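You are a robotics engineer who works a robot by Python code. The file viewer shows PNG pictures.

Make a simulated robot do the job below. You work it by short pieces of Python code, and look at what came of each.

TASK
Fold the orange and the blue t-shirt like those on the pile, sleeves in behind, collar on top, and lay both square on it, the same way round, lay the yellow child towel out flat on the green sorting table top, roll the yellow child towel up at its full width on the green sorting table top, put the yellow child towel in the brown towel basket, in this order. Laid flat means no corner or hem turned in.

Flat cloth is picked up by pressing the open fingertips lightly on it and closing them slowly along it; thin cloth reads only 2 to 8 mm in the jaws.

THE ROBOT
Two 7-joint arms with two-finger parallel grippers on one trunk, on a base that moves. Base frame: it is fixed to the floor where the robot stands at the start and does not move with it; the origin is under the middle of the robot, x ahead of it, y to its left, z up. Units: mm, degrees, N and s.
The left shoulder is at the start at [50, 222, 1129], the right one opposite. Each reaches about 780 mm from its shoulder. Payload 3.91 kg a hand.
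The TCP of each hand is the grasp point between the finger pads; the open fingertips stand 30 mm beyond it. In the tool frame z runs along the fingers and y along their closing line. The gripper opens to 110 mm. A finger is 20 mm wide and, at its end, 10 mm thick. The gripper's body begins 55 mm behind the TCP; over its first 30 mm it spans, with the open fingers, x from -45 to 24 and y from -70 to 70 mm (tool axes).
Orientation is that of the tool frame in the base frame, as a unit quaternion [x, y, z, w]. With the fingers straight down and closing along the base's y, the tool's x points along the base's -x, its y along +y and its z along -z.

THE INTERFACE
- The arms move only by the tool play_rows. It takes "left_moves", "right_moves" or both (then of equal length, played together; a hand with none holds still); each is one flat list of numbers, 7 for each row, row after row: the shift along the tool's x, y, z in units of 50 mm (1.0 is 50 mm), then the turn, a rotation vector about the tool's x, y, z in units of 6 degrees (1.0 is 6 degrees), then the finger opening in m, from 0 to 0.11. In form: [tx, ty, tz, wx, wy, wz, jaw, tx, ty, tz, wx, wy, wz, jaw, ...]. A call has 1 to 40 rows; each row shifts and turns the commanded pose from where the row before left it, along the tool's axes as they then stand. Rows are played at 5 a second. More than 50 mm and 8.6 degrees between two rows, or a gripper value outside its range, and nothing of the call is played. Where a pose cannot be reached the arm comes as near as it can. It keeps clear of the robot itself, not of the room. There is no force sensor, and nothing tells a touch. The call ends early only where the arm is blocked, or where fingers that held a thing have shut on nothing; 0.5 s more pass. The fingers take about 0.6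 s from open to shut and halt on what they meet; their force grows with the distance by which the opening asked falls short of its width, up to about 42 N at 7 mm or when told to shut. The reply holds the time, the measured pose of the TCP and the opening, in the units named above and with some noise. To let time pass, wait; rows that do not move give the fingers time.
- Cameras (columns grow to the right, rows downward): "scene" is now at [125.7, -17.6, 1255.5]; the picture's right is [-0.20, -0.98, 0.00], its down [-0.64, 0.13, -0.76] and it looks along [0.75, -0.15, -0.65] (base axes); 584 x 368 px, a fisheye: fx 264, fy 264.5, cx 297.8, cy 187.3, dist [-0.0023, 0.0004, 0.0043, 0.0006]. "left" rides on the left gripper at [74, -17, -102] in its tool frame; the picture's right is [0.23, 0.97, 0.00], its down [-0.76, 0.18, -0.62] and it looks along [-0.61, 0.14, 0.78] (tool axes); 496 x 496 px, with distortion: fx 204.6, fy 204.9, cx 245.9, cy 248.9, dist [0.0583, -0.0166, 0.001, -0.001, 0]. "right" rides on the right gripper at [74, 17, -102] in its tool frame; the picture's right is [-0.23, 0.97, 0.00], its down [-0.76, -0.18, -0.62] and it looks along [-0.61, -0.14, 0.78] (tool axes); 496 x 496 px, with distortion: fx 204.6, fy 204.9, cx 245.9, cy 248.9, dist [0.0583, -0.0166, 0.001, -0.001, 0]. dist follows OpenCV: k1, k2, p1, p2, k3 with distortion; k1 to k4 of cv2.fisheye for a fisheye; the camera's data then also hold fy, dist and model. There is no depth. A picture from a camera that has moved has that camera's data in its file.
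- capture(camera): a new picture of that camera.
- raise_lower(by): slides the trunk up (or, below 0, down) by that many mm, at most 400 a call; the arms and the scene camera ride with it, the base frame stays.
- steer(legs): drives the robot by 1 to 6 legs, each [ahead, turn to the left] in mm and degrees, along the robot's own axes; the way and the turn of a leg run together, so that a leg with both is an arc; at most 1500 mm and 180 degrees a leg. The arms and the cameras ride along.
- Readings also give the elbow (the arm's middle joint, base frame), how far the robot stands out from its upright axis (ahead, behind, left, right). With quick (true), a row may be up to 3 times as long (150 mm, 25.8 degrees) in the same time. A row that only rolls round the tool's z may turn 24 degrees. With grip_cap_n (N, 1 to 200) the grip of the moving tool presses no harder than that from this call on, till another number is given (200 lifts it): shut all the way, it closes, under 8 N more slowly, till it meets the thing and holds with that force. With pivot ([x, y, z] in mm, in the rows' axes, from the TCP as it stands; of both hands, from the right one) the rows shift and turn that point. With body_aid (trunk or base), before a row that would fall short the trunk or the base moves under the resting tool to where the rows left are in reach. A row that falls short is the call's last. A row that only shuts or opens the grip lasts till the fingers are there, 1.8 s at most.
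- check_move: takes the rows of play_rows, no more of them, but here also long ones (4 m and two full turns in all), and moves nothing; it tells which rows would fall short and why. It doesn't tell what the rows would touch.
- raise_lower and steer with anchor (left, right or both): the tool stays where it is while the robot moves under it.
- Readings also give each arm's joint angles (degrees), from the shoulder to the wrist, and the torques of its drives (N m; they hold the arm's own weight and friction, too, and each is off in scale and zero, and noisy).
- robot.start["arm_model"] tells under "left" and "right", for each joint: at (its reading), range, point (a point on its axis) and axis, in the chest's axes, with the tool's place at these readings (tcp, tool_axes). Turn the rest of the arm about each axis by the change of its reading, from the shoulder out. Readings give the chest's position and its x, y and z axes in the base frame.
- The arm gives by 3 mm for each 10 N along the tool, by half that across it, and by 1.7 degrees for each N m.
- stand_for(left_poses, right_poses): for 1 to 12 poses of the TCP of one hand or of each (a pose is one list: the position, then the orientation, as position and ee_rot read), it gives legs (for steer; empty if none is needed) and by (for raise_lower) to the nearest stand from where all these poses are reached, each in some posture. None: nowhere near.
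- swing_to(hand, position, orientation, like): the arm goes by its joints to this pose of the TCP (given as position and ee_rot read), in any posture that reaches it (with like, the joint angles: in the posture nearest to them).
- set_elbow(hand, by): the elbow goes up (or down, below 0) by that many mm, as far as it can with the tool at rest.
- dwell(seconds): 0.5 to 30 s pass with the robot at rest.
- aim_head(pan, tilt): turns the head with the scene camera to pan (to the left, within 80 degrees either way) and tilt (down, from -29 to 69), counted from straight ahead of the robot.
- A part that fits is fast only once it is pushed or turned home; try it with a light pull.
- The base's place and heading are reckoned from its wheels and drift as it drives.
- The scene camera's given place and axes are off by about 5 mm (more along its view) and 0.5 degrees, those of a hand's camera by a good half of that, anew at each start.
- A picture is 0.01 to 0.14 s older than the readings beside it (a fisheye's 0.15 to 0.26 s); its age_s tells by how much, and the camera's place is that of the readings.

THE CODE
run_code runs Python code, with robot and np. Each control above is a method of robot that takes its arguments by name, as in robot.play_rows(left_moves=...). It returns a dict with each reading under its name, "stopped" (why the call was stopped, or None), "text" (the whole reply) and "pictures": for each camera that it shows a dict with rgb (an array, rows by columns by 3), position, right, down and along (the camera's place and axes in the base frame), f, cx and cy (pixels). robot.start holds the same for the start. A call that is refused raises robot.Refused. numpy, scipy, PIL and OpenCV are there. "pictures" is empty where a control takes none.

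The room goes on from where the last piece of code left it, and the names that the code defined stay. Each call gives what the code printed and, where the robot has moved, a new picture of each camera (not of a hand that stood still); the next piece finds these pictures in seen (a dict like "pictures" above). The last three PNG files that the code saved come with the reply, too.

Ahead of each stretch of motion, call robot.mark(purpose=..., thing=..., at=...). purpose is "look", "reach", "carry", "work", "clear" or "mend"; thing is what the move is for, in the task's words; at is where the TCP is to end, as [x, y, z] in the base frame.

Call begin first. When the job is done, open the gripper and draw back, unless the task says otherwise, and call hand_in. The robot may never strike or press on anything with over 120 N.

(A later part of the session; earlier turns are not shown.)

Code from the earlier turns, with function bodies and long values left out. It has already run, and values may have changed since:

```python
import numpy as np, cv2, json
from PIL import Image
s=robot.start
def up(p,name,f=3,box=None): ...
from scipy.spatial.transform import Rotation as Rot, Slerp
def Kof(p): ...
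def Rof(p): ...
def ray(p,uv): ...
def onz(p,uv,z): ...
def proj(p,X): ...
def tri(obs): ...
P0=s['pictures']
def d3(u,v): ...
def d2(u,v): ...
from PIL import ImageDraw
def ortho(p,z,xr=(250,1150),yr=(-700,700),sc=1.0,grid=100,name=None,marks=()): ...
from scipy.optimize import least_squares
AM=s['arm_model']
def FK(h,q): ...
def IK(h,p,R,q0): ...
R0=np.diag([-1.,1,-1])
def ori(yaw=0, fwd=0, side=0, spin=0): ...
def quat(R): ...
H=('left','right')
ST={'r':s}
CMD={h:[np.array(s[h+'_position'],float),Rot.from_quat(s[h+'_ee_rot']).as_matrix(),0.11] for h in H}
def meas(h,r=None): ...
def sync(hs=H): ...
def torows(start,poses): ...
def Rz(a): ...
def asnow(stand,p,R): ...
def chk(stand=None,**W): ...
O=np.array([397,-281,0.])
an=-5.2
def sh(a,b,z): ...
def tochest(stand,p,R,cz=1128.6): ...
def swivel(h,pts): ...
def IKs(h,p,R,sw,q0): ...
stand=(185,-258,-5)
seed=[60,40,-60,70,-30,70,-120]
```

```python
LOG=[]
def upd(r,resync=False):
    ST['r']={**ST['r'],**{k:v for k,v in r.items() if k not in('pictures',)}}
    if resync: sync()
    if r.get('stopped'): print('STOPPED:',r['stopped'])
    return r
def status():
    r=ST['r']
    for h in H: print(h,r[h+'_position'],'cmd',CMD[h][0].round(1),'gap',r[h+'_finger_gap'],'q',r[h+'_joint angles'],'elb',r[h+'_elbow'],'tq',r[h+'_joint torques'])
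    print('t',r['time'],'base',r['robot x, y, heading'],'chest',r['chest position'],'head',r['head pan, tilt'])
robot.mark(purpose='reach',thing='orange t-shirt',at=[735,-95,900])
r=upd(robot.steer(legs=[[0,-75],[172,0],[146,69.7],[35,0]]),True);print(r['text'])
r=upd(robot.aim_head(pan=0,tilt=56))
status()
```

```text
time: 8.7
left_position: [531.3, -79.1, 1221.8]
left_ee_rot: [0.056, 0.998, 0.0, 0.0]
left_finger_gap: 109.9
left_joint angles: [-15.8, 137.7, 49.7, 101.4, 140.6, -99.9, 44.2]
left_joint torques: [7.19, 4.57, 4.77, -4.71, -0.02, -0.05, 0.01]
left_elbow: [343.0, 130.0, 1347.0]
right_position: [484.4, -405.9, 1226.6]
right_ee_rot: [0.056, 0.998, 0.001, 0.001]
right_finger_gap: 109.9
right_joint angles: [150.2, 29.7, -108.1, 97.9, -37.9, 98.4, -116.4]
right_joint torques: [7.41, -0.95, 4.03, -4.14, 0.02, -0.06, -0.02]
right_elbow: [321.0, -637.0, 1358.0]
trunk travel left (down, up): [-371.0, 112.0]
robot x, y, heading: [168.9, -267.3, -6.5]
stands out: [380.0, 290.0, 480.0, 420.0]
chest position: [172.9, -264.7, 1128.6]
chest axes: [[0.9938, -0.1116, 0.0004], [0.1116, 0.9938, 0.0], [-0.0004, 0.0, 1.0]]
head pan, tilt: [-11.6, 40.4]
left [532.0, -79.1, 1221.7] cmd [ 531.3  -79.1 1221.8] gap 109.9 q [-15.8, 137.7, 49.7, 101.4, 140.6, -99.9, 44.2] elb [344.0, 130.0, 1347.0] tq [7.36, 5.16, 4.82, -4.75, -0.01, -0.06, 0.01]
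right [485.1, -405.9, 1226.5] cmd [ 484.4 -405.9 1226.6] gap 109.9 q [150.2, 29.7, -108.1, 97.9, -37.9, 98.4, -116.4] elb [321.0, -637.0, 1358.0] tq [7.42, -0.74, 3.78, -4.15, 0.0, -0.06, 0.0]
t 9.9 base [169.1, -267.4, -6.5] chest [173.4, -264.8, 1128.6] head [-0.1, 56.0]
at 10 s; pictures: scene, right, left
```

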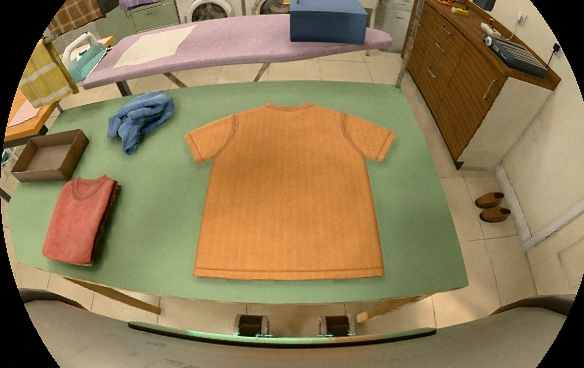

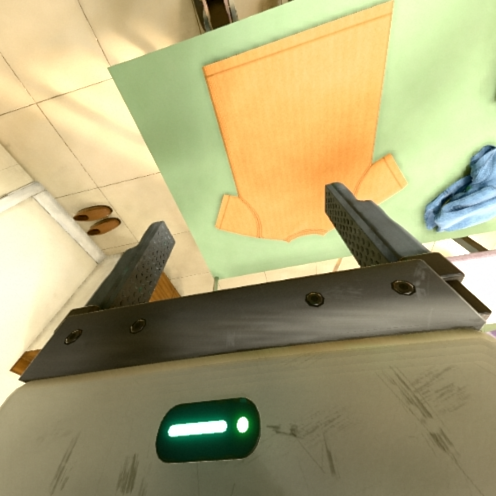

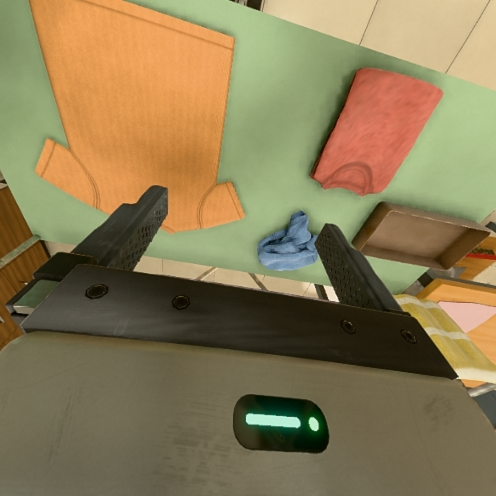

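```python
P1={k:dict(v) for k,v in seen.items()}
for c,n in zip(('scene','left','right'),'abc'): ortho(P1[c],803,xr=(300,1000),yr=(-680,420),sc=1.2,name=n+'.png')
print({k:v['position'] for k,v in P1.items()})
```

```text
{'scene': array([ 285.8, -277.5, 1233.5]), 'right': array([ 413.8, -380. , 1328.2]), 'left': array([ 455.7,  -87.6, 1323.8])}
at 10 s; pictures: a.png, b.png, c.png
```

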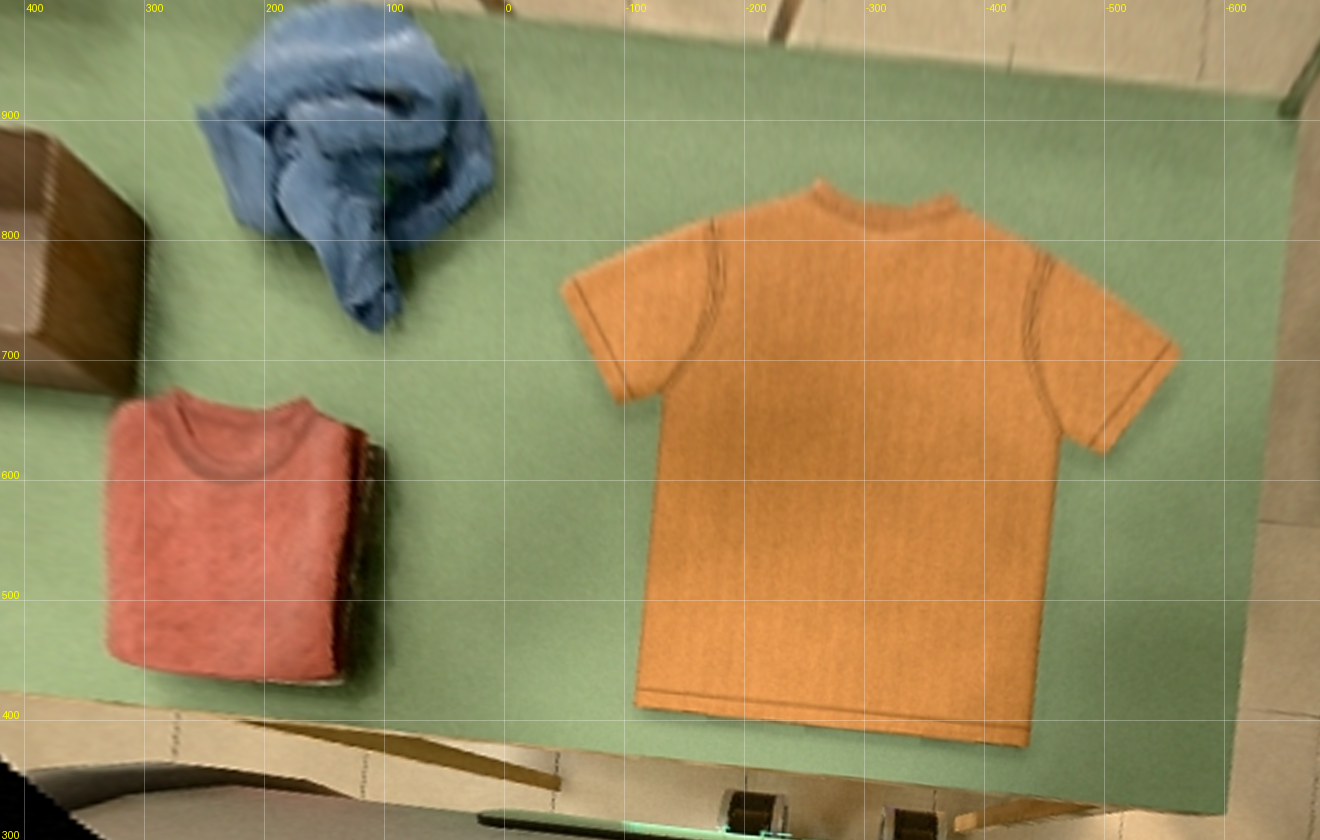

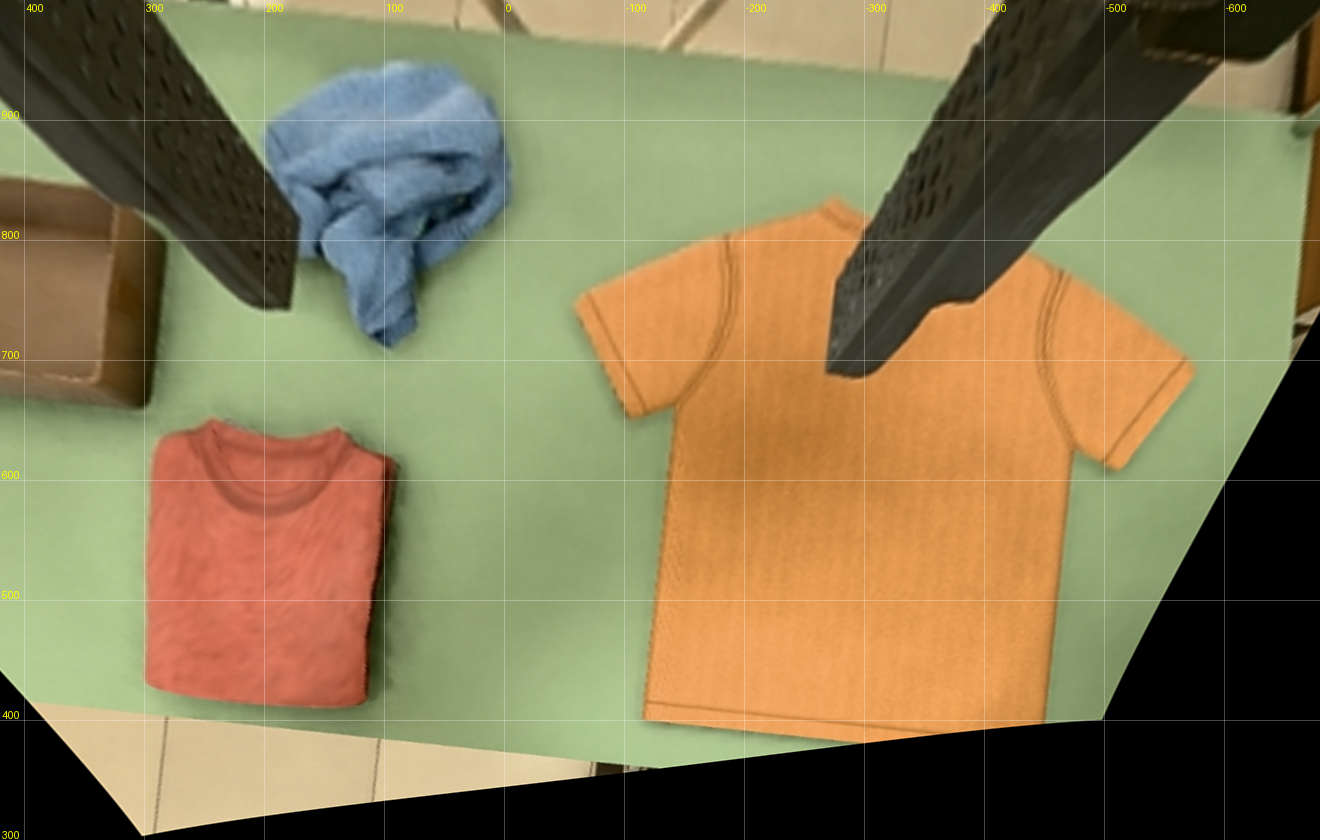

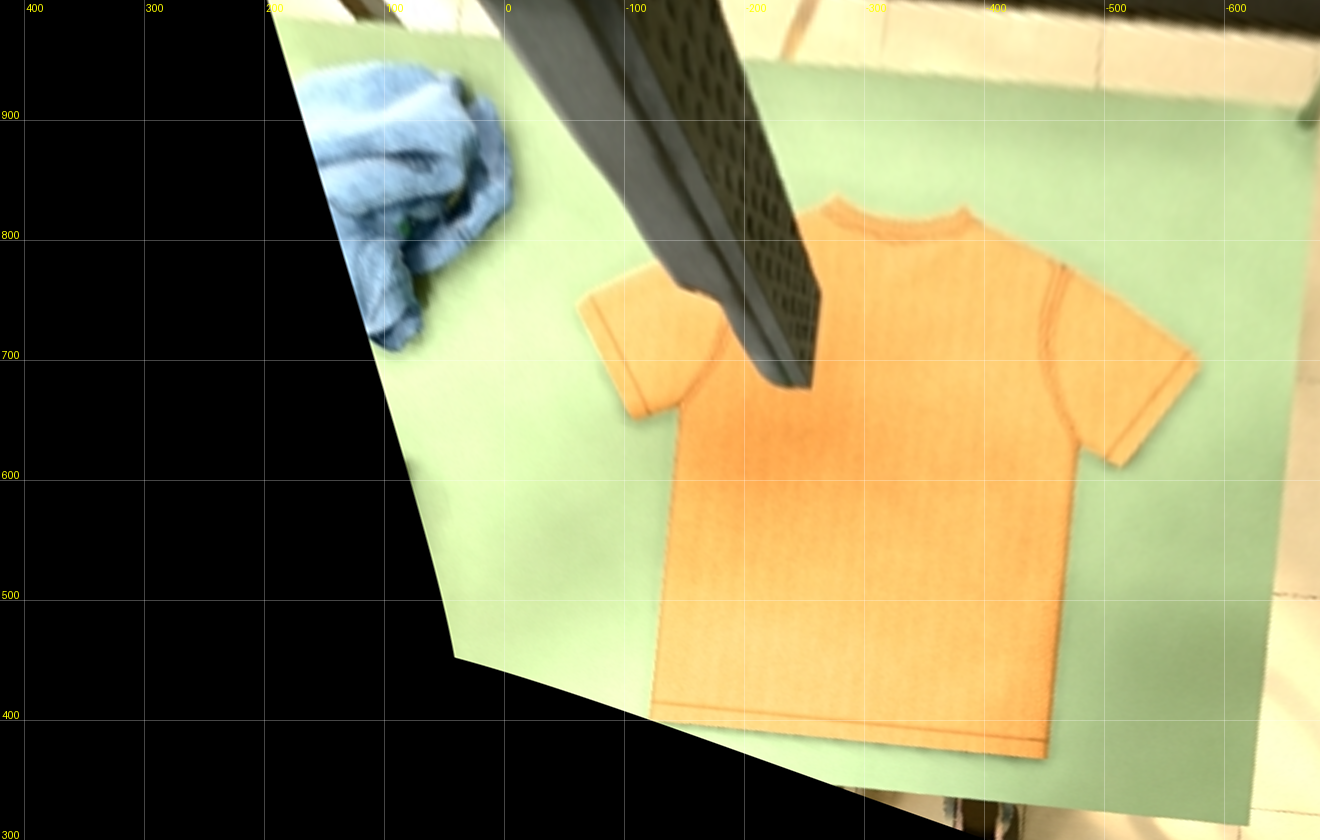

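```python
def o0(p,c,r): return proj(p,[1150-r,700-c,817])[0]
def o1(p,c,r): return proj(p,[1000-r/1.2,420-c/1.2,803])[0]
F0={'hemL':dict(scene=(804,740),left=(808,748),right=(820,746)),'hemR':dict(scene=(1121,771),right=(1143,776)),'tR':dict(scene=(1281,825),right=(1306,831)),
'tL':dict(scene=(263,728),left=(272,735)),'sLt':dict(scene=(746,398),right=(761,408)),'sLb':dict(scene=(792,491),right=(804,500)),'aL':dict(scene=(826,485),left=(830,497),right=(844,492)),
'cR':dict(scene=(1058,322),left=(1066,335)),'sRt':dict(scene=(1247,447)),'sRb':dict(scene=(1183,532)),'aR':dict(scene=(1149,519))}
F1={'hemL':dict(scene=(635,707),left=(643,720),right=(650,720)),'hemR':dict(scene=(1028,747),right=(1047,759)),'sLt':dict(scene=(560,287),left=(574,302),right=(576,305)),
'sLb':dict(scene=(621,404),left=(633,419),right=(635,420)),'aL':dict(scene=(663,392),left=(676,405),right=(680,405)),'aR':dict(scene=(1062,432),left=(1074,448),right=(1079,445)),
'sRt':dict(scene=(1182,351),left=(1196,371),right=(1202,364)),'sRb':dict(scene=(1103,454),left=(1119,471),right=(1122,467)),'cL':dict(scene=(821,177),left=(835,196),right=(836,192)),
'cR':dict(scene=(949,192),right=(964,204)),'tR':dict(scene=(1226,814),right=(1249,826))}
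OBS=[]
for k,d in F0.items():
    for c,uv in d.items(): OBS.append((k,c,P0[c],o0(P0[c],*uv),0))
for k,d in F1.items():
    for c,uv in d.items(): OBS.append((k,c,P1[c],o1(P1[c],*uv),1))
for k,a,b in [('f1',(243,399),(250,398)),('f2',(513,427),(519,424)),('f3',(783,455),(791,451))]:
    for c,uv in (('left',a),('right',b)): OBS.append((k,c,P0[c],proj(P0[c],[1000-uv[1]/.6,800-uv[0]/.6,0])[0],0))
CAL={c:np.zeros(6) for c in ('scene','left','right')}
def corr(p,e):
    R=Rof(p);R2=Rot.from_rotvec(np.radians(e[3:])).as_matrix()@R
    q=dict(p);q['position']=np.array(p['position'])+R.T@e[:3];q['right'],q['down'],q['along']=R2;return q
def bundle(OBS,ref=1):
    names=sorted({o[0] for o in OBS});stands=sorted({o[4] for o in OBS}-{ref})
    X0=[]
    for n in names:
        o=[o for o in OBS if o[0]==n][-1];X0+=list(onz(o[2],o[3],0 if n[0]=='f' else 803)[:2])
    cams=['scene','left','right']
    def un(v): return {c:v[6*i:6*i+6] for i,c in enumerate(cams)},v[18],v[19:19+3*len(stands)].reshape(-1,3),v[19+3*len(stands):].reshape(-1,2)
    def f(v):
        E,z,D,X=un(v);res=[]
        for n,c,p,uv,st in OBS:
            P=np.r_[X[names.index(n)],0 if n[0]=='f' else (z if n[0]=='t' else z+2)]
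            if st!=ref:
                d=D[stands.index(st)];P=Rz(d[2])@P+[d[0],d[1],0]
            res+=list((proj(corr(p,E[c]),P)[0]-uv)/0.6)
        for c in cams:
            k=1 if c=='scene' else .55
            res+=list(E[c]/(np.array([4,4,6,.4,.4,.4])*k))
        res+=list((D/[8,8,1]).ravel())
        return np.array(res)
    r=least_squares(f,np.r_[np.zeros(18),802,np.zeros(3*len(stands)),X0])
    E,z,D,X=un(r.x);cov=np.linalg.inv(r.jac.T@r.jac)
    print('z',z,'+-',cov[18,18]**.5,'rms',np.sqrt((r.fun[:2*len(OBS)]**2).mean())*.6,'drift',D)
    for c in cams: print(c,np.array2string(E[c],precision=2))
    return E,z,dict(zip(names,X))
CAL,ZT,FP=bundle(OBS)
print({k:v.round() for k,v in FP.items()})
```

```text
z 804.213412167303 +- 3.804779308005133 rms 0.34231547865464723 drift [[5.1 2.3 0.1]]
scene [ 5.07  2.48 -5.37  0.36 -0.58  0.16]
left [-0.85  0.31  0.62  0.08 -0.12  0.28]
right [ 2.89 -0.48  1.22 -0.09 -0.07 -0.3 ]
{'aL': array([ 662., -143.]), 'aR': array([ 629., -474.]), 'cL': array([ 838., -274.]), 'cR': array([ 827., -381.]), 'f1': array([334., 389.]), 'f2': array([288., -60.]), 'f3': array([ 242., -510.]), 'hemL': array([ 402., -118.]), 'hemR': array([ 369., -446.]), 'sLb': array([ 651., -107.]), 'sLt': array([747., -59.]), 'sRb': array([ 611., -510.]), 'sRt': array([ 695., -575.]), 'tL': array([415., 431.]), 'tR': array([ 313., -614.])}
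at 10 s; pictures: none, as the robot has not moved
```

```python
def cp(p,c): return corr(p,CAL[c])
def see(c): return cp(seen[c],c)
def snap(c): return cp(robot.capture(camera=c)['pictures'][c],c)
O=np.array([385.5,-282,0.]);an=-5.8
def unsh(P): return (Rz(-an)@(np.array(P,float)-O))
def stand_now():
    r=ST['r'];c=r['chest position'];return (c[0],c[1],r['robot x, y, heading'][2]),c[2]
def like(h,p,R,sw=85,seed=(68,20,-80,83,67,-80,60)):
    st,cz=stand_now();q,e,m=IKs(h,*tochest(st,p,R,cz),sw,seed);print(h,'like',q,round(e,1),round(m));return [float(x) for x in q]
def swing(h,p,R,sw=85,seed=(68,20,-80,83,67,-80,60)):
    r=upd(robot.swing_to(hand=h,position=[float(x) for x in p],orientation=quat(R),like=like(h,p,R,sw,seed)))
    CMD[h][0],CMD[h][1]=meas(h);return r
pL=sh(320,235,930);pR=sh(28,150,930)
robot.mark(purpose='reach',thing='orange t-shirt',at=pL.tolist())
swing('left',pL,ori(an))
robot.mark(purpose='reach',thing='orange t-shirt',at=pR.tolist())
swing('right',pR,ori(an))
status()
```

```text
left like [ 84.8  40.9 -83.3  78.   85.5 -92.4  37.4] 0.0 23
right like [ 85.3 -16.8 -88.8  95.4  85.8 -93.  111.3] 0.0 6
left [727.8, -80.5, 929.9] cmd [727.8 -80.4 930.5] gap 109.9 q [83.0, 40.5, -80.5, 77.7, 83.8, -93.7, 37.2] elb [504.0, 101.0, 1104.0] tq [13.7, 0.99, 7.3, 0.72, -0.03, -0.07, 0.02]
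right [428.8, -135.5, 930.2] cmd [ 428.8 -135.5  930.2] gap 109.9 q [86.7, -16.9, -89.7, 95.2, 86.9, -91.8, 111.5] elb [487.0, -418.0, 1113.0] tq [8.87, -0.08, 6.22, 0.36, -0.05, 0.07, -0.04]
t 19.4 base [169.1, -267.4, -6.5] chest [173.4, -264.8, 1129.5] head [-0.1, 56.0]
at 19 s; pictures: scene, right, left
```

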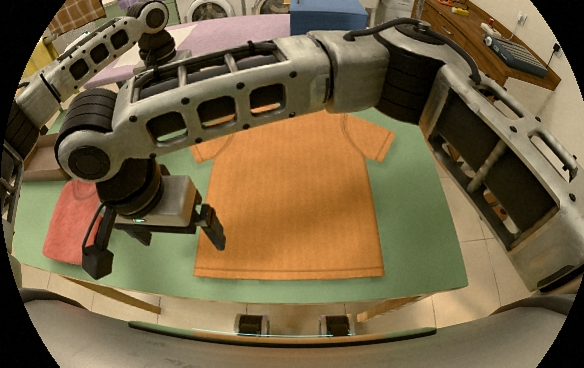

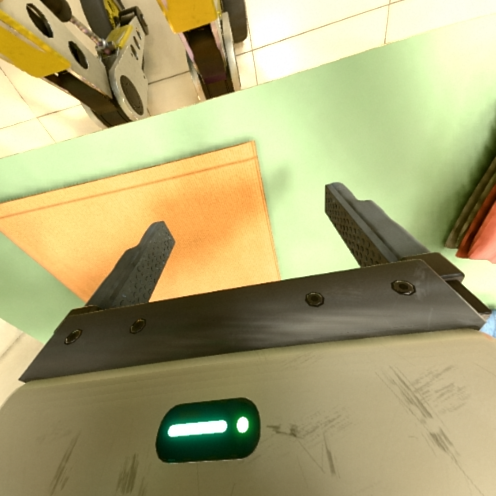

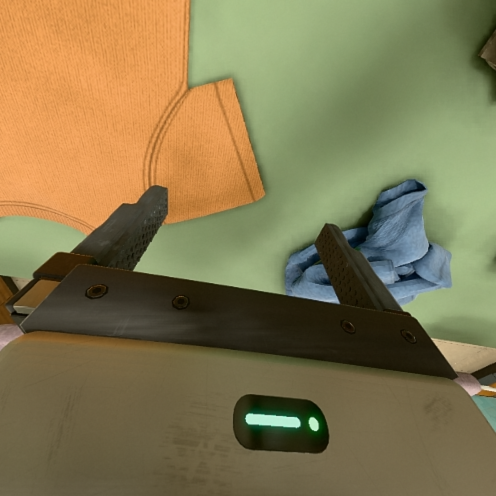

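```python
P2={k:dict(v) for k,v in seen.items()}
up(P2['left'],'a.png',5,(130,50,290,240));up(P2['right'],'b.png',5,(180,110,340,290))
up(P2['right'],'c.png',5,(400,120,496,300))
```

```text
at 19 s; pictures: a.png, b.png, c.png
```

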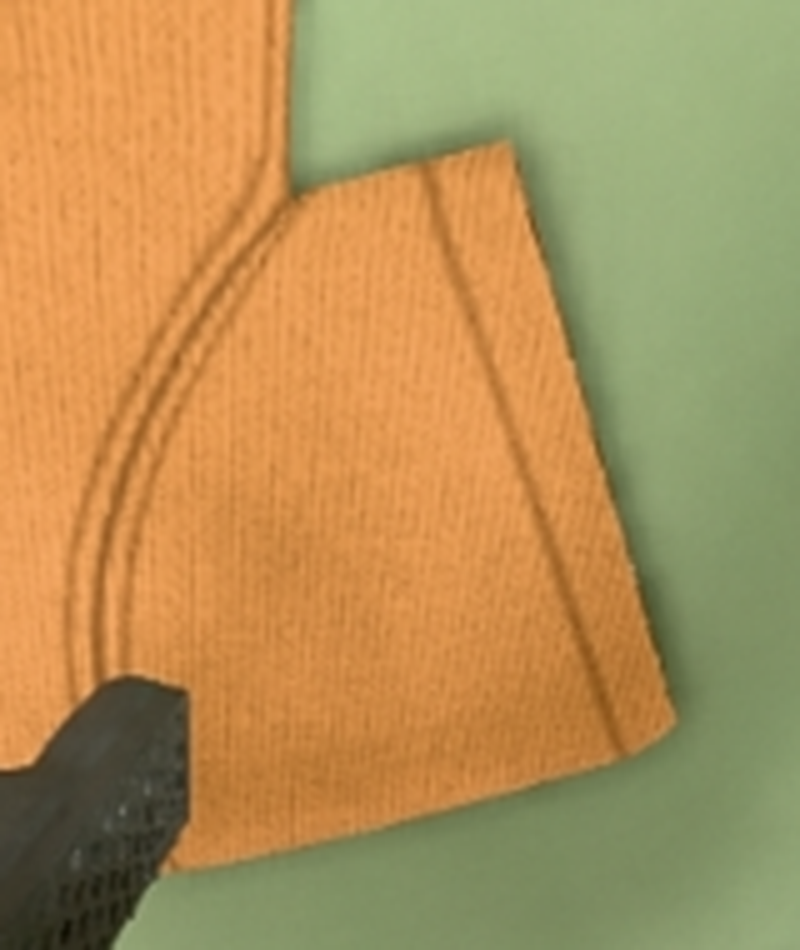

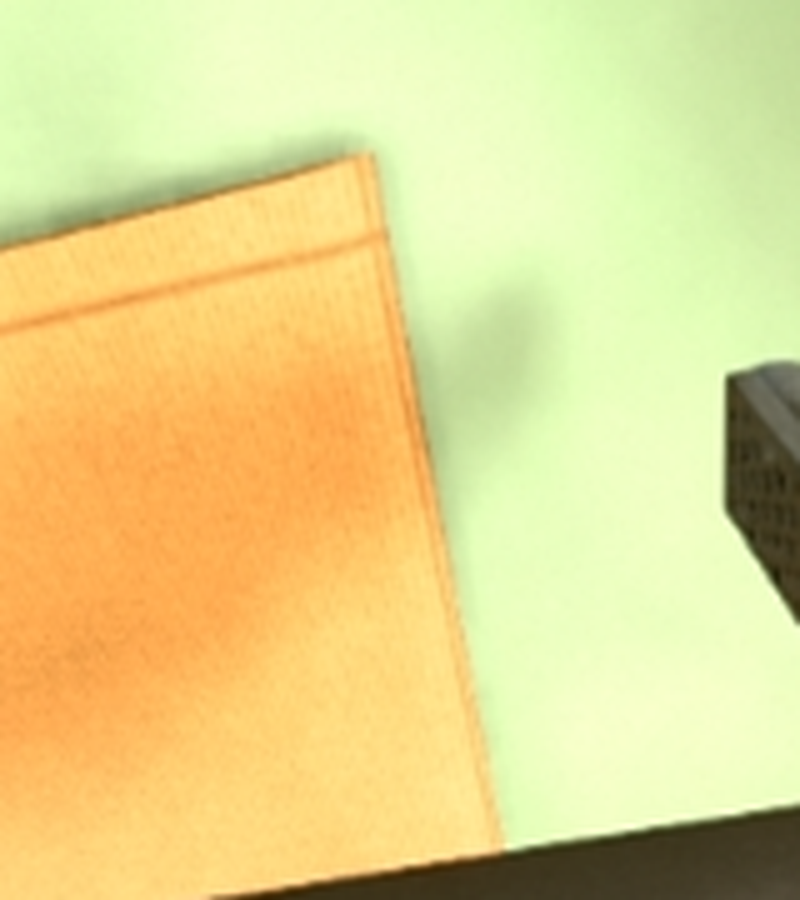

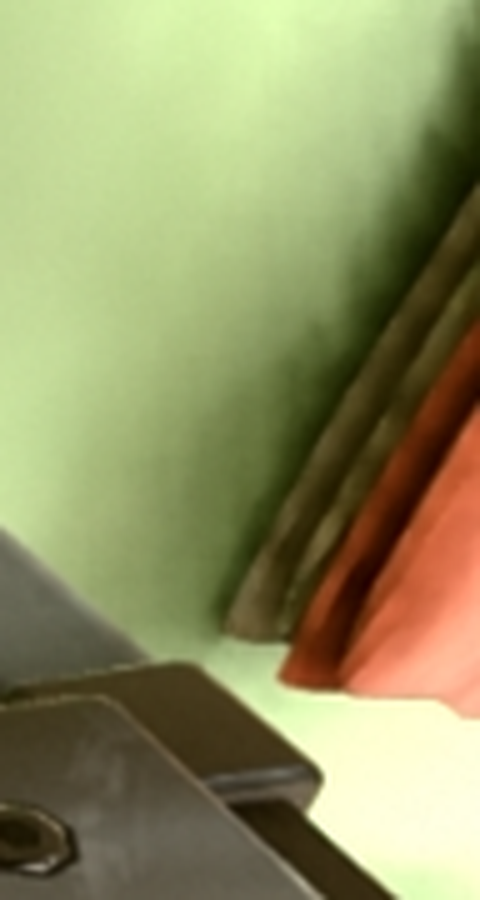

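```python
def zb(box,f,u,v): return np.array([box[0]+(u+.5)/f-.5,box[1]+(v+.5)/f-.5])
OBS+= [('aL','left',P2['left'],zb((130,50),5,292,197),1),('sLb','left',P2['left'],zb((130,50),5,511,140),1),('sLt','left',P2['left'],zb((130,50),5,679,722),1),('hemL','right',P2['right'],zb((180,110),5,373,152),1)]
CAL,ZT,FP=bundle(OBS)
print({k:unsh(np.r_[v,0])[:2].round() for k,v in FP.items()})
print(tri([(cp(P1['scene'],'scene'),o1(P1['scene'],178,388)),(cp(P1['left'],'left'),o1(P1['left'],212,418))]),tri([(cp(P1['scene'],'scene'),o1(P1['scene'],305,398)),(cp(P1['left'],'left'),o1(P1['left'],339,428))]))
print(tri([(cp(P1['scene'],'scene'),o1(P1['scene'],237,480)),(cp(P1['left'],'left'),o1(P1['left'],270,514))]))
print(chk(left=[(sh(320,235,835),ori(an),.05),(sh(320,150,940),ori(an,5),0),(sh(320,87,960),ori(an,10,8),0),(sh(320,0,910),ori(an,15,15),0),(sh(320,-45,845),ori(an,20,25),0),(sh(320,-70,845),ori(an,20,25),0)],
       right=[(sh(28,150,835),ori(an),.05),(sh(28,115,880),ori(an),0),(sh(28,87,890),ori(an,0,8),0),(sh(28,50,870),ori(an,0,15),0),(sh(28,30,845),ori(an,0,25),0),(sh(28,10,845),ori(an,0,25),0)]))
```

```text
z 800.2700987552608 +- 2.1996156370065054 rms 0.3890921745535574 drift [[6.8 0.4 0.1]]
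scene [ 3.27  3.3  -5.52  0.35 -0.51  0.23]
left [-0.6   1.26  0.5   0.14 -0.4   0.25]
right [ 1.72 -0.53  1.15 -0.06 -0.34 -0.36]
{'aL': array([264., 170.]), 'aR': array([ 264., -165.]), 'cL': array([453.,  57.]), 'cR': array([453., -51.]), 'f1': array([-121.,  670.]), 'f2': array([-120.,  219.]), 'f3': array([-120., -233.]), 'hemL': array([ -0., 168.]), 'hemR': array([   0., -164.]), 'sLb': array([248., 205.]), 'sLt': array([339., 264.]), 'sRb': array([ 250., -203.]), 'sRt': array([ 341., -259.]), 'tL': array([-43., 720.]), 'tR': array([ -38., -337.])}
(array([644.9, 233.2, 823.9]), [0.8, 0.8]) (array([635.6, 130.4, 827.2]), [0.3, 0.3])
(array([567.4, 181. , 831.1]), [2.0, 2.0])
every row is in reach
at 19 s; pictures: scene
```

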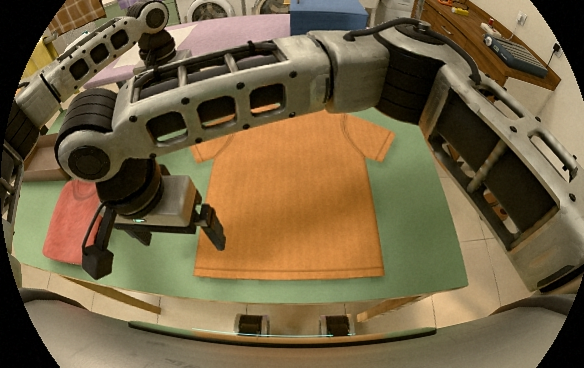

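```python
from scipy.interpolate import PchipInterpolator,CubicSpline
O=O+Rz(an)@np.array([0,2,0.])
def plan(v=150,w=35,ease=True,n=None,lin=False,start=None,**W):
    hs=list(W);start=start or CMD
    Ws={h:[tuple(start[h])]+[(np.array(p,float),R,g) for p,R,g in W[h]] for h in hs}
    m=len(Ws[hs[0]]);assert all(len(Ws[h])==m for h in hs)
    seg=[]
    for i in range(m-1):
        seg.append(max(max(np.linalg.norm(Ws[h][i+1][0]-Ws[h][i][0])/v,np.degrees(Rot.from_matrix(Ws[h][i][1].T@Ws[h][i+1][1]).magnitude())/w,abs(Ws[h][i+1][2]-Ws[h][i][2])/0.2,1e-3) for h in hs))
    T=np.r_[0,np.cumsum(seg)]
    N=n or max(1,int(np.ceil(T[-1]*5))+(1 if ease else 0))
    while True:
        if ease and N>=4:
            sp=np.ones(N);sp[0]=sp[-1]=.4
            if N>=8: sp[1]=sp[-2]=.8
            u=np.cumsum(sp)/sp.sum()*T[-1]
        else: u=np.arange(1,N+1)/N*T[-1]
        u=np.minimum(u,T[-1]);out={};ok=True
        for h in hs:
            P=np.array([x[0] for x in Ws[h]])
            ps=np.array([np.interp(u,T,P[:,k]) for k in range(3)]).T if (lin or m==2) else PchipInterpolator(T,P)(u)
            Rs=Slerp(T,Rot.from_matrix([x[1] for x in Ws[h]]))(u).as_matrix();gs=np.interp(u,T,[x[2] for x in Ws[h]])
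            out[h]=list(zip(ps,Rs,gs));r=np.array(torows(start[h],out[h])).reshape(-1,7)
            if np.linalg.norm(r[:,:3],axis=1).max()>.99 or np.linalg.norm(r[:,3:6],axis=1).max()>1.42: ok=False
        if ok: return out
        N+=1
def play(out,check=True,**kw):
    hs=list(out);N=len(out[hs[0]]);r=None
    for i in range(0,N,40):
        a={h+'_moves':torows(CMD[h],out[h][i:i+40]) for h in hs}
        if check:
            t=robot.check_move(**a)['text']
            if 'every row is in reach' not in t: raise RuntimeError('NOT PLAYED: '+t)
        r=upd(robot.play_rows(**a,**kw))
        for h in hs: CMD[h]=list(out[h][min(i+39,N-1)])
        if r.get('stopped') or 'short' in r['text']:
            print(r['text'][:600]);sync(hs);raise RuntimeError('stopped')
    return r
def go(check=True,kw={},**a): return play(plan(**a),check,**kw)
def cat(*fs):
    st={h:list(CMD[h]) for h in H};out={}
    for f in fs:
        o=plan(start=st,**f) if 'rows' not in f else f['rows']
        for h in o: out.setdefault(h,[]).extend(o[h]);st[h]=list(o[h][-1])
    return out
def dz():
    r=ST['r']
    for h in H: print(h,'cmd',CMD[h][0].round(1),'err',(meas(h)[0]-CMD[h][0]).round(1),'gap',r[h+'_finger_gap'],'tq',r[h+'_joint torques'])
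robot.mark(purpose='reach',thing='orange t-shirt',at=sh(322,240,831).tolist())
go(v=110,left=[(sh(322,240,838),ori(an),.046)],right=[(sh(28,152,838),ori(an),.046)])
dz()
```

```text
left cmd [730.3 -73.8 838. ] err [ 0.2 -0.1 -0.5] gap 46.1 tq [13.46, 1.93, 6.95, 1.5, -0.07, -0.04, 0.08]
right cmd [ 428.9 -131.6  838. ] err [-0.5  0.1 -0.6] gap 46.1 tq [8.74, -1.71, 6.23, 1.11, -0.01, 0.03, 0.05]
at 21 s; pictures: scene, right, left
```

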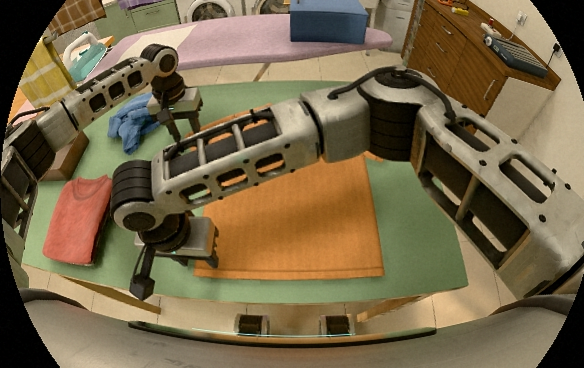

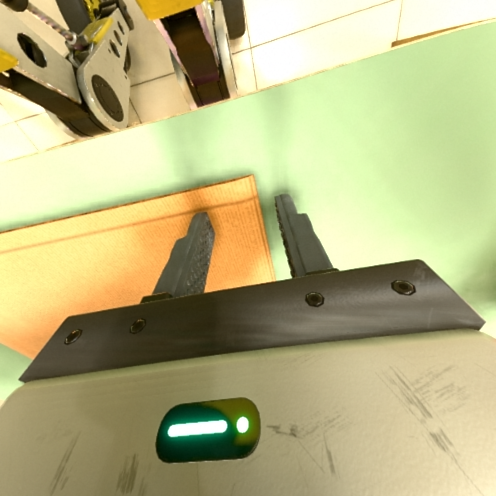

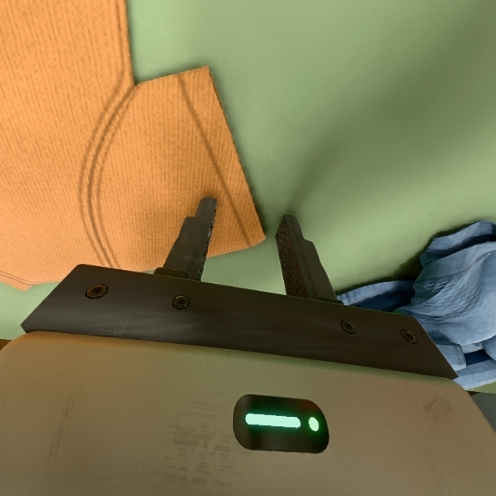

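```python
P3={k:dict(v) for k,v in seen.items()}
def down_to(z,hs=H):
    go(n=1,check=False,**{h:[(np.r_[CMD[h][0][:2],z],CMD[h][1],CMD[h][2])] for h in hs})
for z in (833,831,829):
    down_to(z);print(z);dz()
    e=[(meas(h)[0]-CMD[h][0])[2] for h in H]
    if min(e)>0.5: break
up(seen['left'],'a.png',5,(150,130,330,290));up(seen['right'],'b.png',5,(160,150,340,310))
```

```text
833
left cmd [730.3 -73.8 833. ] err [ 0.2 -0.2 -0.4] gap 46.1 tq [13.21, 1.55, 6.7, 0.95, -0.08, 0.01, -0.02]
right cmd [ 428.9 -131.6  833. ] err [-0.6  0.   0. ] gap 46.1 tq [8.55, -2.69, 5.92, 0.65, 0.0, 0.02, -0.02]
831
left cmd [730.3 -73.8 831. ] err [ 0.1 -0.2  1.1] gap 46.1 tq [12.16, 0.89, 6.3, 0.58, -0.12, 0.08, -0.03]
right cmd [ 428.9 -131.6  831. ] err [-0.6  0.   1.1] gap 46.1 tq [7.46, -2.63, 5.13, 0.49, -0.06, 0.17, -0.04]
at 22 s; pictures: scene, right, left, a.png, b.png
```

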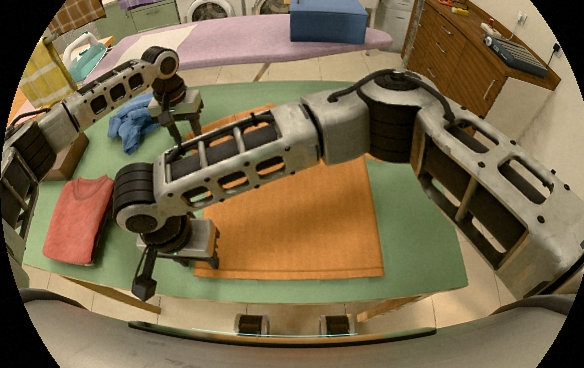

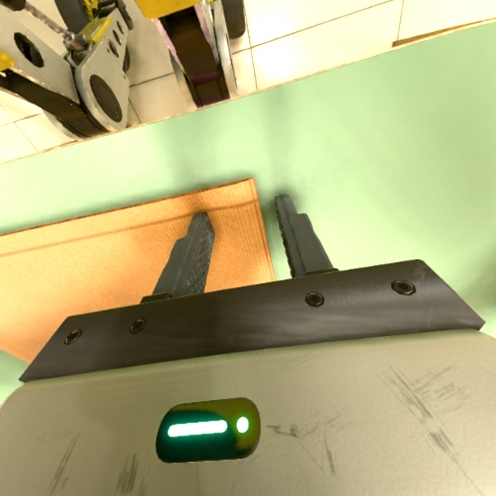

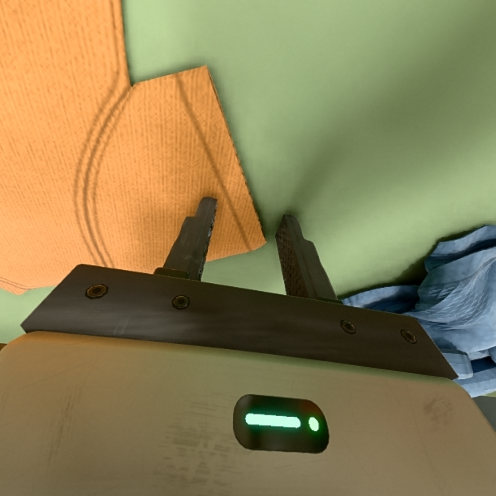

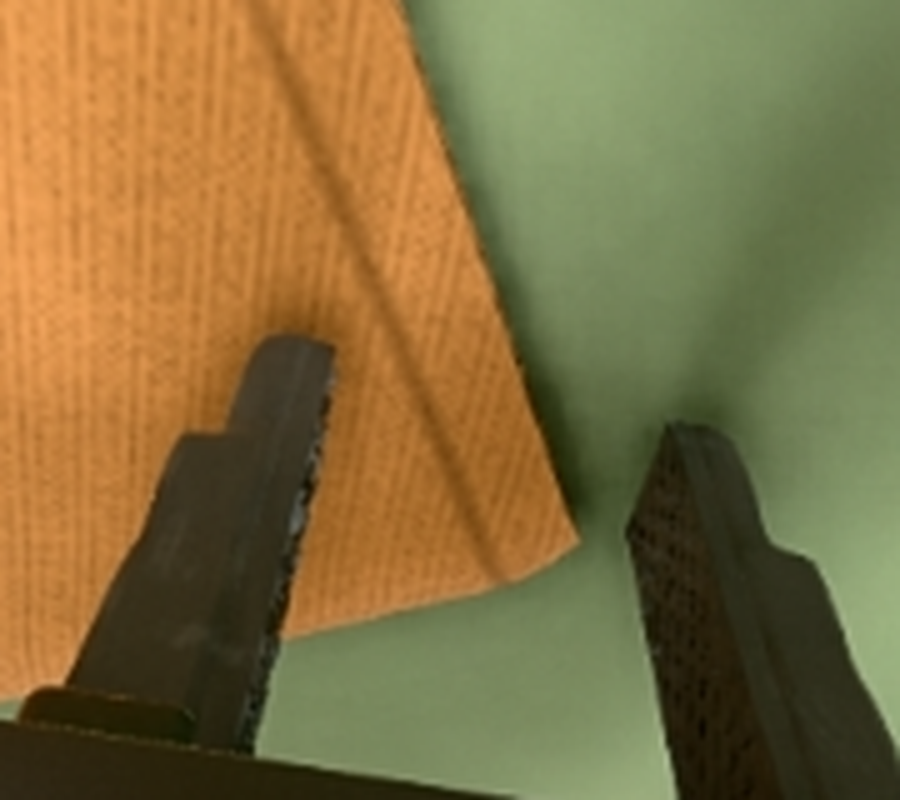

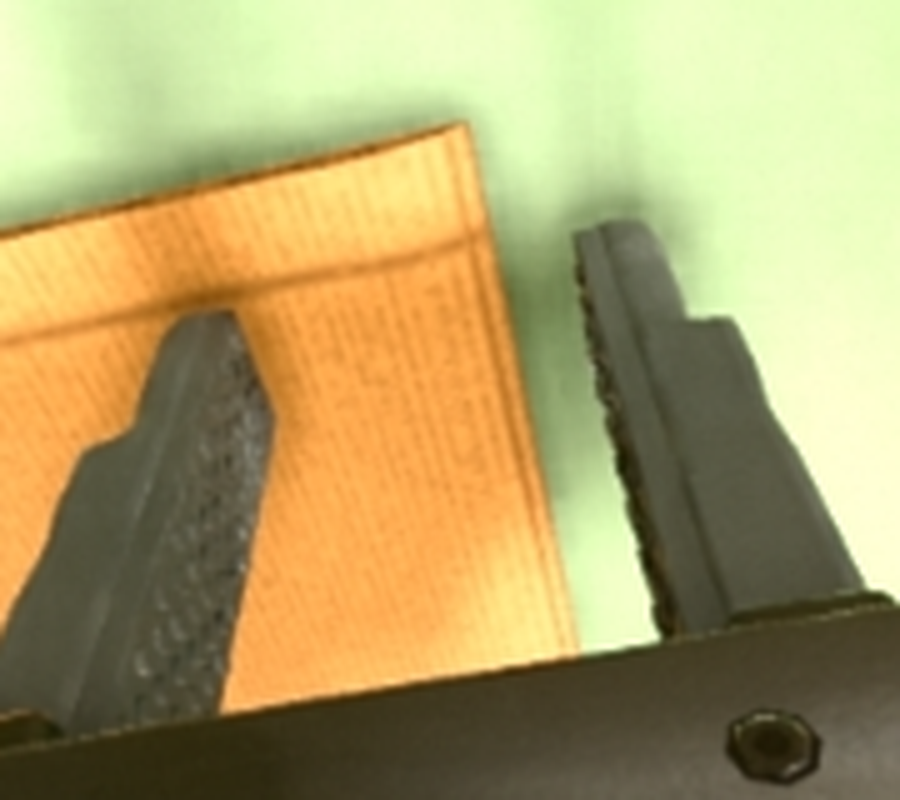

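```python
def pinch(shift,z=None,gs=None,hs=None,**kw):
    # shift[h]: world vector by which the centre moves per mm of half closing (unit vector keeps one finger still)
    hs=hs or list(shift);out={}
    N=max(int(np.ceil((CMD[h][2]*1000-6)/6)) for h in hs)
    for h in hs:
        p,R,g0=CMD[h];p=p.copy()
        if z is not None: p[2]=z[h] if isinstance(z,dict) else z
        G=list(np.linspace(g0*1000,6,N+1)[1:])+[0,0]
        out[h]=[(p+np.array(shift[h])*(g0*1000-max(g,4))/2,R,g/1000) for g in G]
    return play(out,check=False,**kw)
eb=Rz(an)@np.array([0,1.,0]);ea=Rz(an)@np.array([1.,0,0])
robot.mark(purpose='work',thing='orange t-shirt',at=sh(322,219,830.5).tolist())
pinch({'left':-eb*.8,'right':-eb*.8},z=830.5);dz()
up(seen['left'],'a.png',1);
def hz(name='a.png',f=4,cs=('left','right')):
    ims=[]
    for c in cs:
        im=robot.capture(camera=c)['pictures'][c]['rgb'][110:300,150:340]
        ims.append(cv2.resize(im,None,fx=f,fy=f,interpolation=cv2.INTER_CUBIC))
    Image.fromarray(np.hstack(ims)).save(name)
hz()
```

```text
left cmd [728.6 -90.5 830.5] err [0.5 0.5 1.8] gap 2.4 tq [12.56, -0.39, 6.01, 1.06, 0.1, 0.26, -0.02]
right cmd [ 427.2 -148.3  830.5] err [-0.6  1.8  1.4] gap 3.4 tq [7.87, -1.81, 4.51, 1.08, 0.23, -0.28, 0.03]
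at 25 s; pictures: scene, right, left, a.png
```

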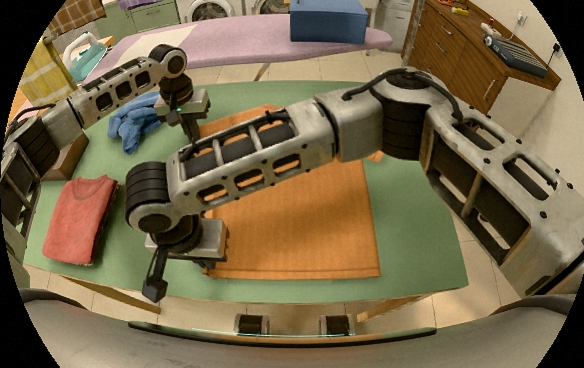

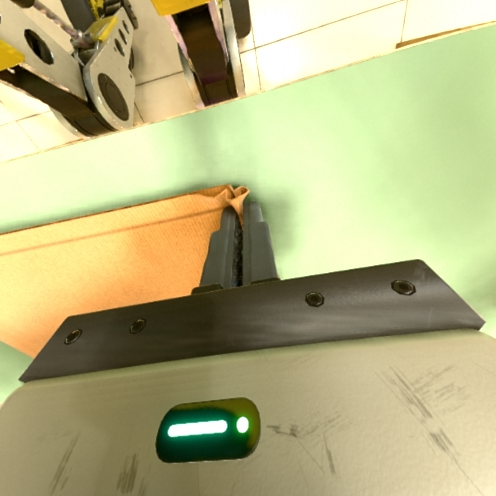

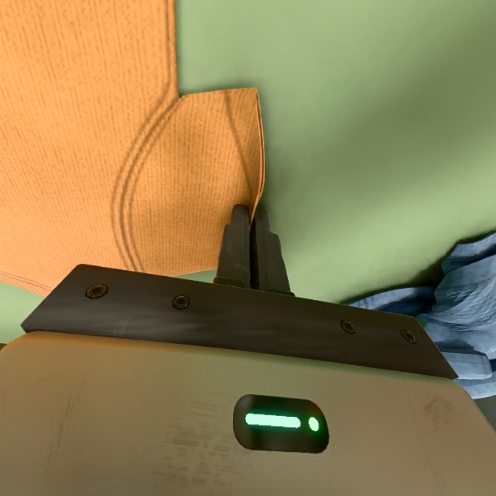

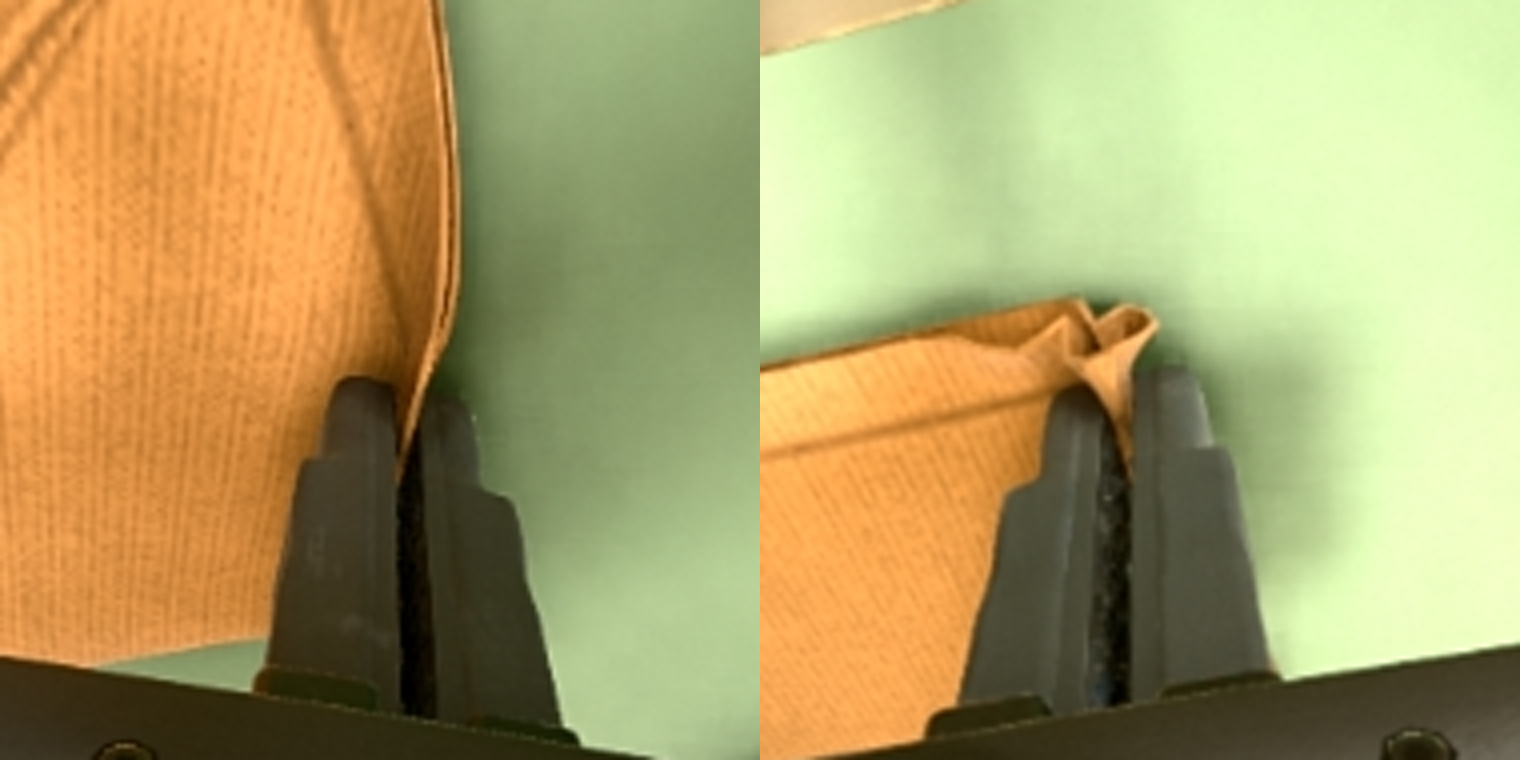

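```python
def tip(p,R,g): return (np.array(p,float)-30*R[:,2],R,g)
def tipof(h): return CMD[h][0]+30*CMD[h][1][:,2]
Sx=snap('scene');ortho(Sx,802,xr=(330,900),yr=(-640,0),sc=1.2,name='b.png',marks=[sh(0,-166,0),sh(264,-167,0),sh(250,-205,0)])
def arc(a,b0,bf,zend,fwd,side,hmax=.85,z0=802,g=0,ths=(25,55,90,125,155,180),yaw=None,a1=None):
    d=b0-bf;w=[]
    for th in ths:
        t=th/180;k=1-(1-hmax)*np.sin(np.radians(th))
        w.append(tip(sh(a+((a1-a)*t if a1 is not None else 0),bf+d*np.cos(np.radians(th))*k,z0+(zend-z0)*t+abs(d)*np.sin(np.radians(th))*k),ori(an if yaw is None else yaw,fwd*t,side*t),g))
    return w
print(unsh(tipof('left')),unsh(tipof('right')))
robot.mark(purpose='work',thing='orange t-shirt',at=sh(322,-48,842).tolist())
go(v=130,left=arc(322,222,91,815,14,22),right=arc(28,134,91,813,0,22,hmax=.95))
dz()
```

```text
[322.  223.2 800.5] [ 28.  135.2 800.5]
left cmd [ 693.7 -362.5  842. ] err [-0.6 -1.4 -0.3] gap 2.4 tq [14.17, -1.06, 4.34, 0.52, -0.31, -0.37, 0.02]
right cmd [ 417.3 -246.3  840.8] err [-0.4  0.2 -0. ] gap 3.4 tq [8.2, -0.38, 5.31, 2.15, -0.18, 0.45, 0.02]
at 28 s; pictures: scene, right, left, b.png
```

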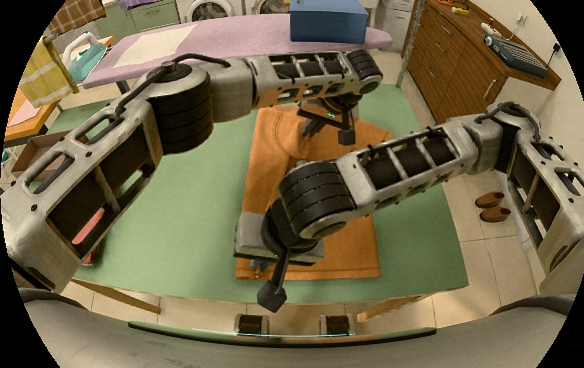

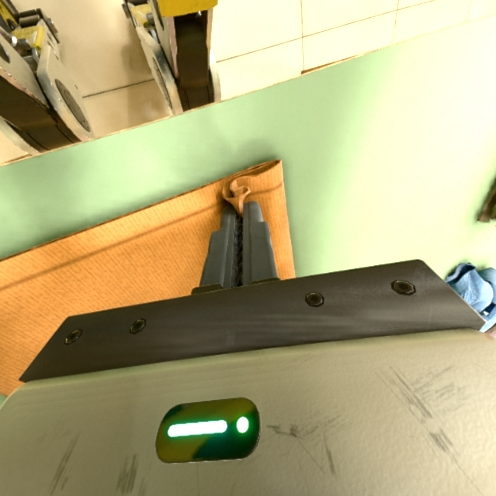

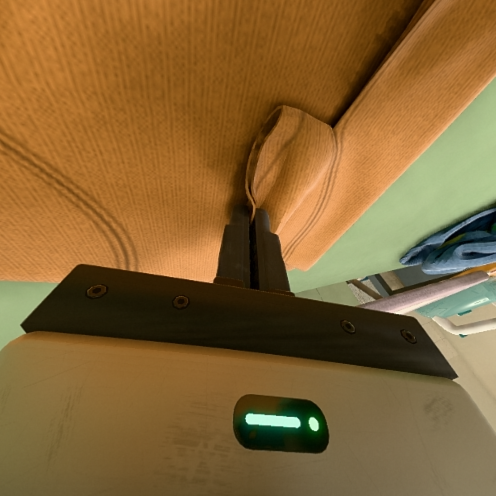

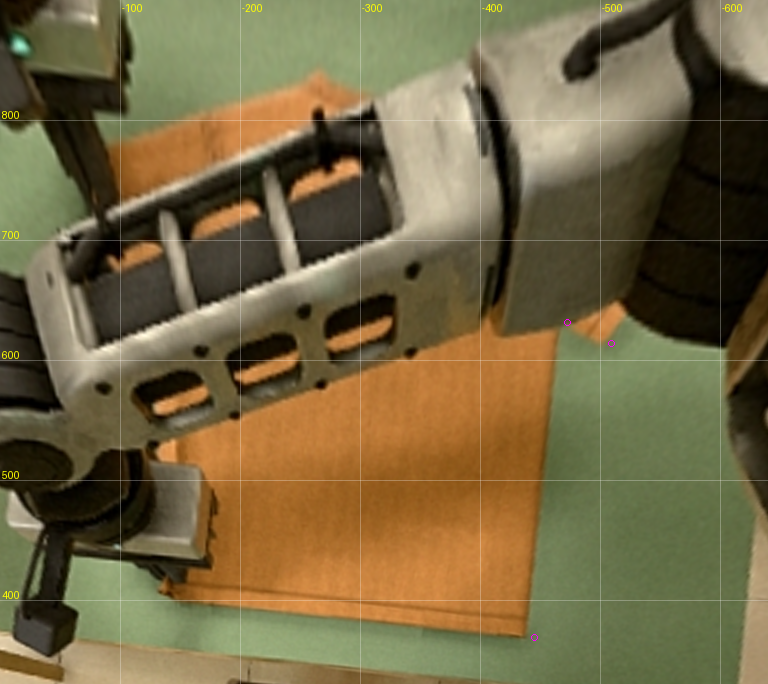

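```python
def orthos(p,z,ar,br,sc=1.5,name='a.png',grid=50,frame=None,lines=()):
    Of,af=frame or (O,an)
    A=np.arange(ar[1],ar[0],-1/sc);B=np.arange(br[1],br[0],-1/sc);Bm,Am=np.meshgrid(B,A)
    X=np.c_[Am.ravel(),Bm.ravel(),np.full(Am.size,z)]@Rz(af).T+Of
    uv=proj(p,X).astype(np.float32)
    im=cv2.remap(p['rgb'],uv[:,0].reshape(Am.shape),uv[:,1].reshape(Am.shape),cv2.INTER_CUBIC)
    I=Image.fromarray(im);d=ImageDraw.Draw(I,'RGBA')
    for x in np.arange(np.ceil(ar[0]/grid)*grid,ar[1],grid):
        r=(ar[1]-x)*sc;d.line([(0,r),(I.width,r)],fill=(255,255,255,60));d.text((2,r-11),str(int(x)),fill=(255,255,0,255))
    for y in np.arange(np.ceil(br[0]/grid)*grid,br[1],grid):
        c=(br[1]-y)*sc;d.line([(c,0),(c,I.height)],fill=(255,255,255,60));d.text((c+2,2),str(int(y)),fill=(255,255,0,255))
    for ln in lines: d.line([((br[1]-q[1])*sc,(ar[1]-q[0])*sc) for q in ln],fill=(255,0,255,200))
    if name: I.save(name)
    return I
def multi(ps,z,ar,br,sc=1.2,name='a.png',**k):
    Image.fromarray(np.hstack([np.array(orthos(p,z,ar,br,sc,None,**k)) for p in ps])).save(name)
multi([see('scene'),see('left'),see('right')],804,(-40,480),(-200,180),1.3)
```

```text
at 28 s; pictures: a.png
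```

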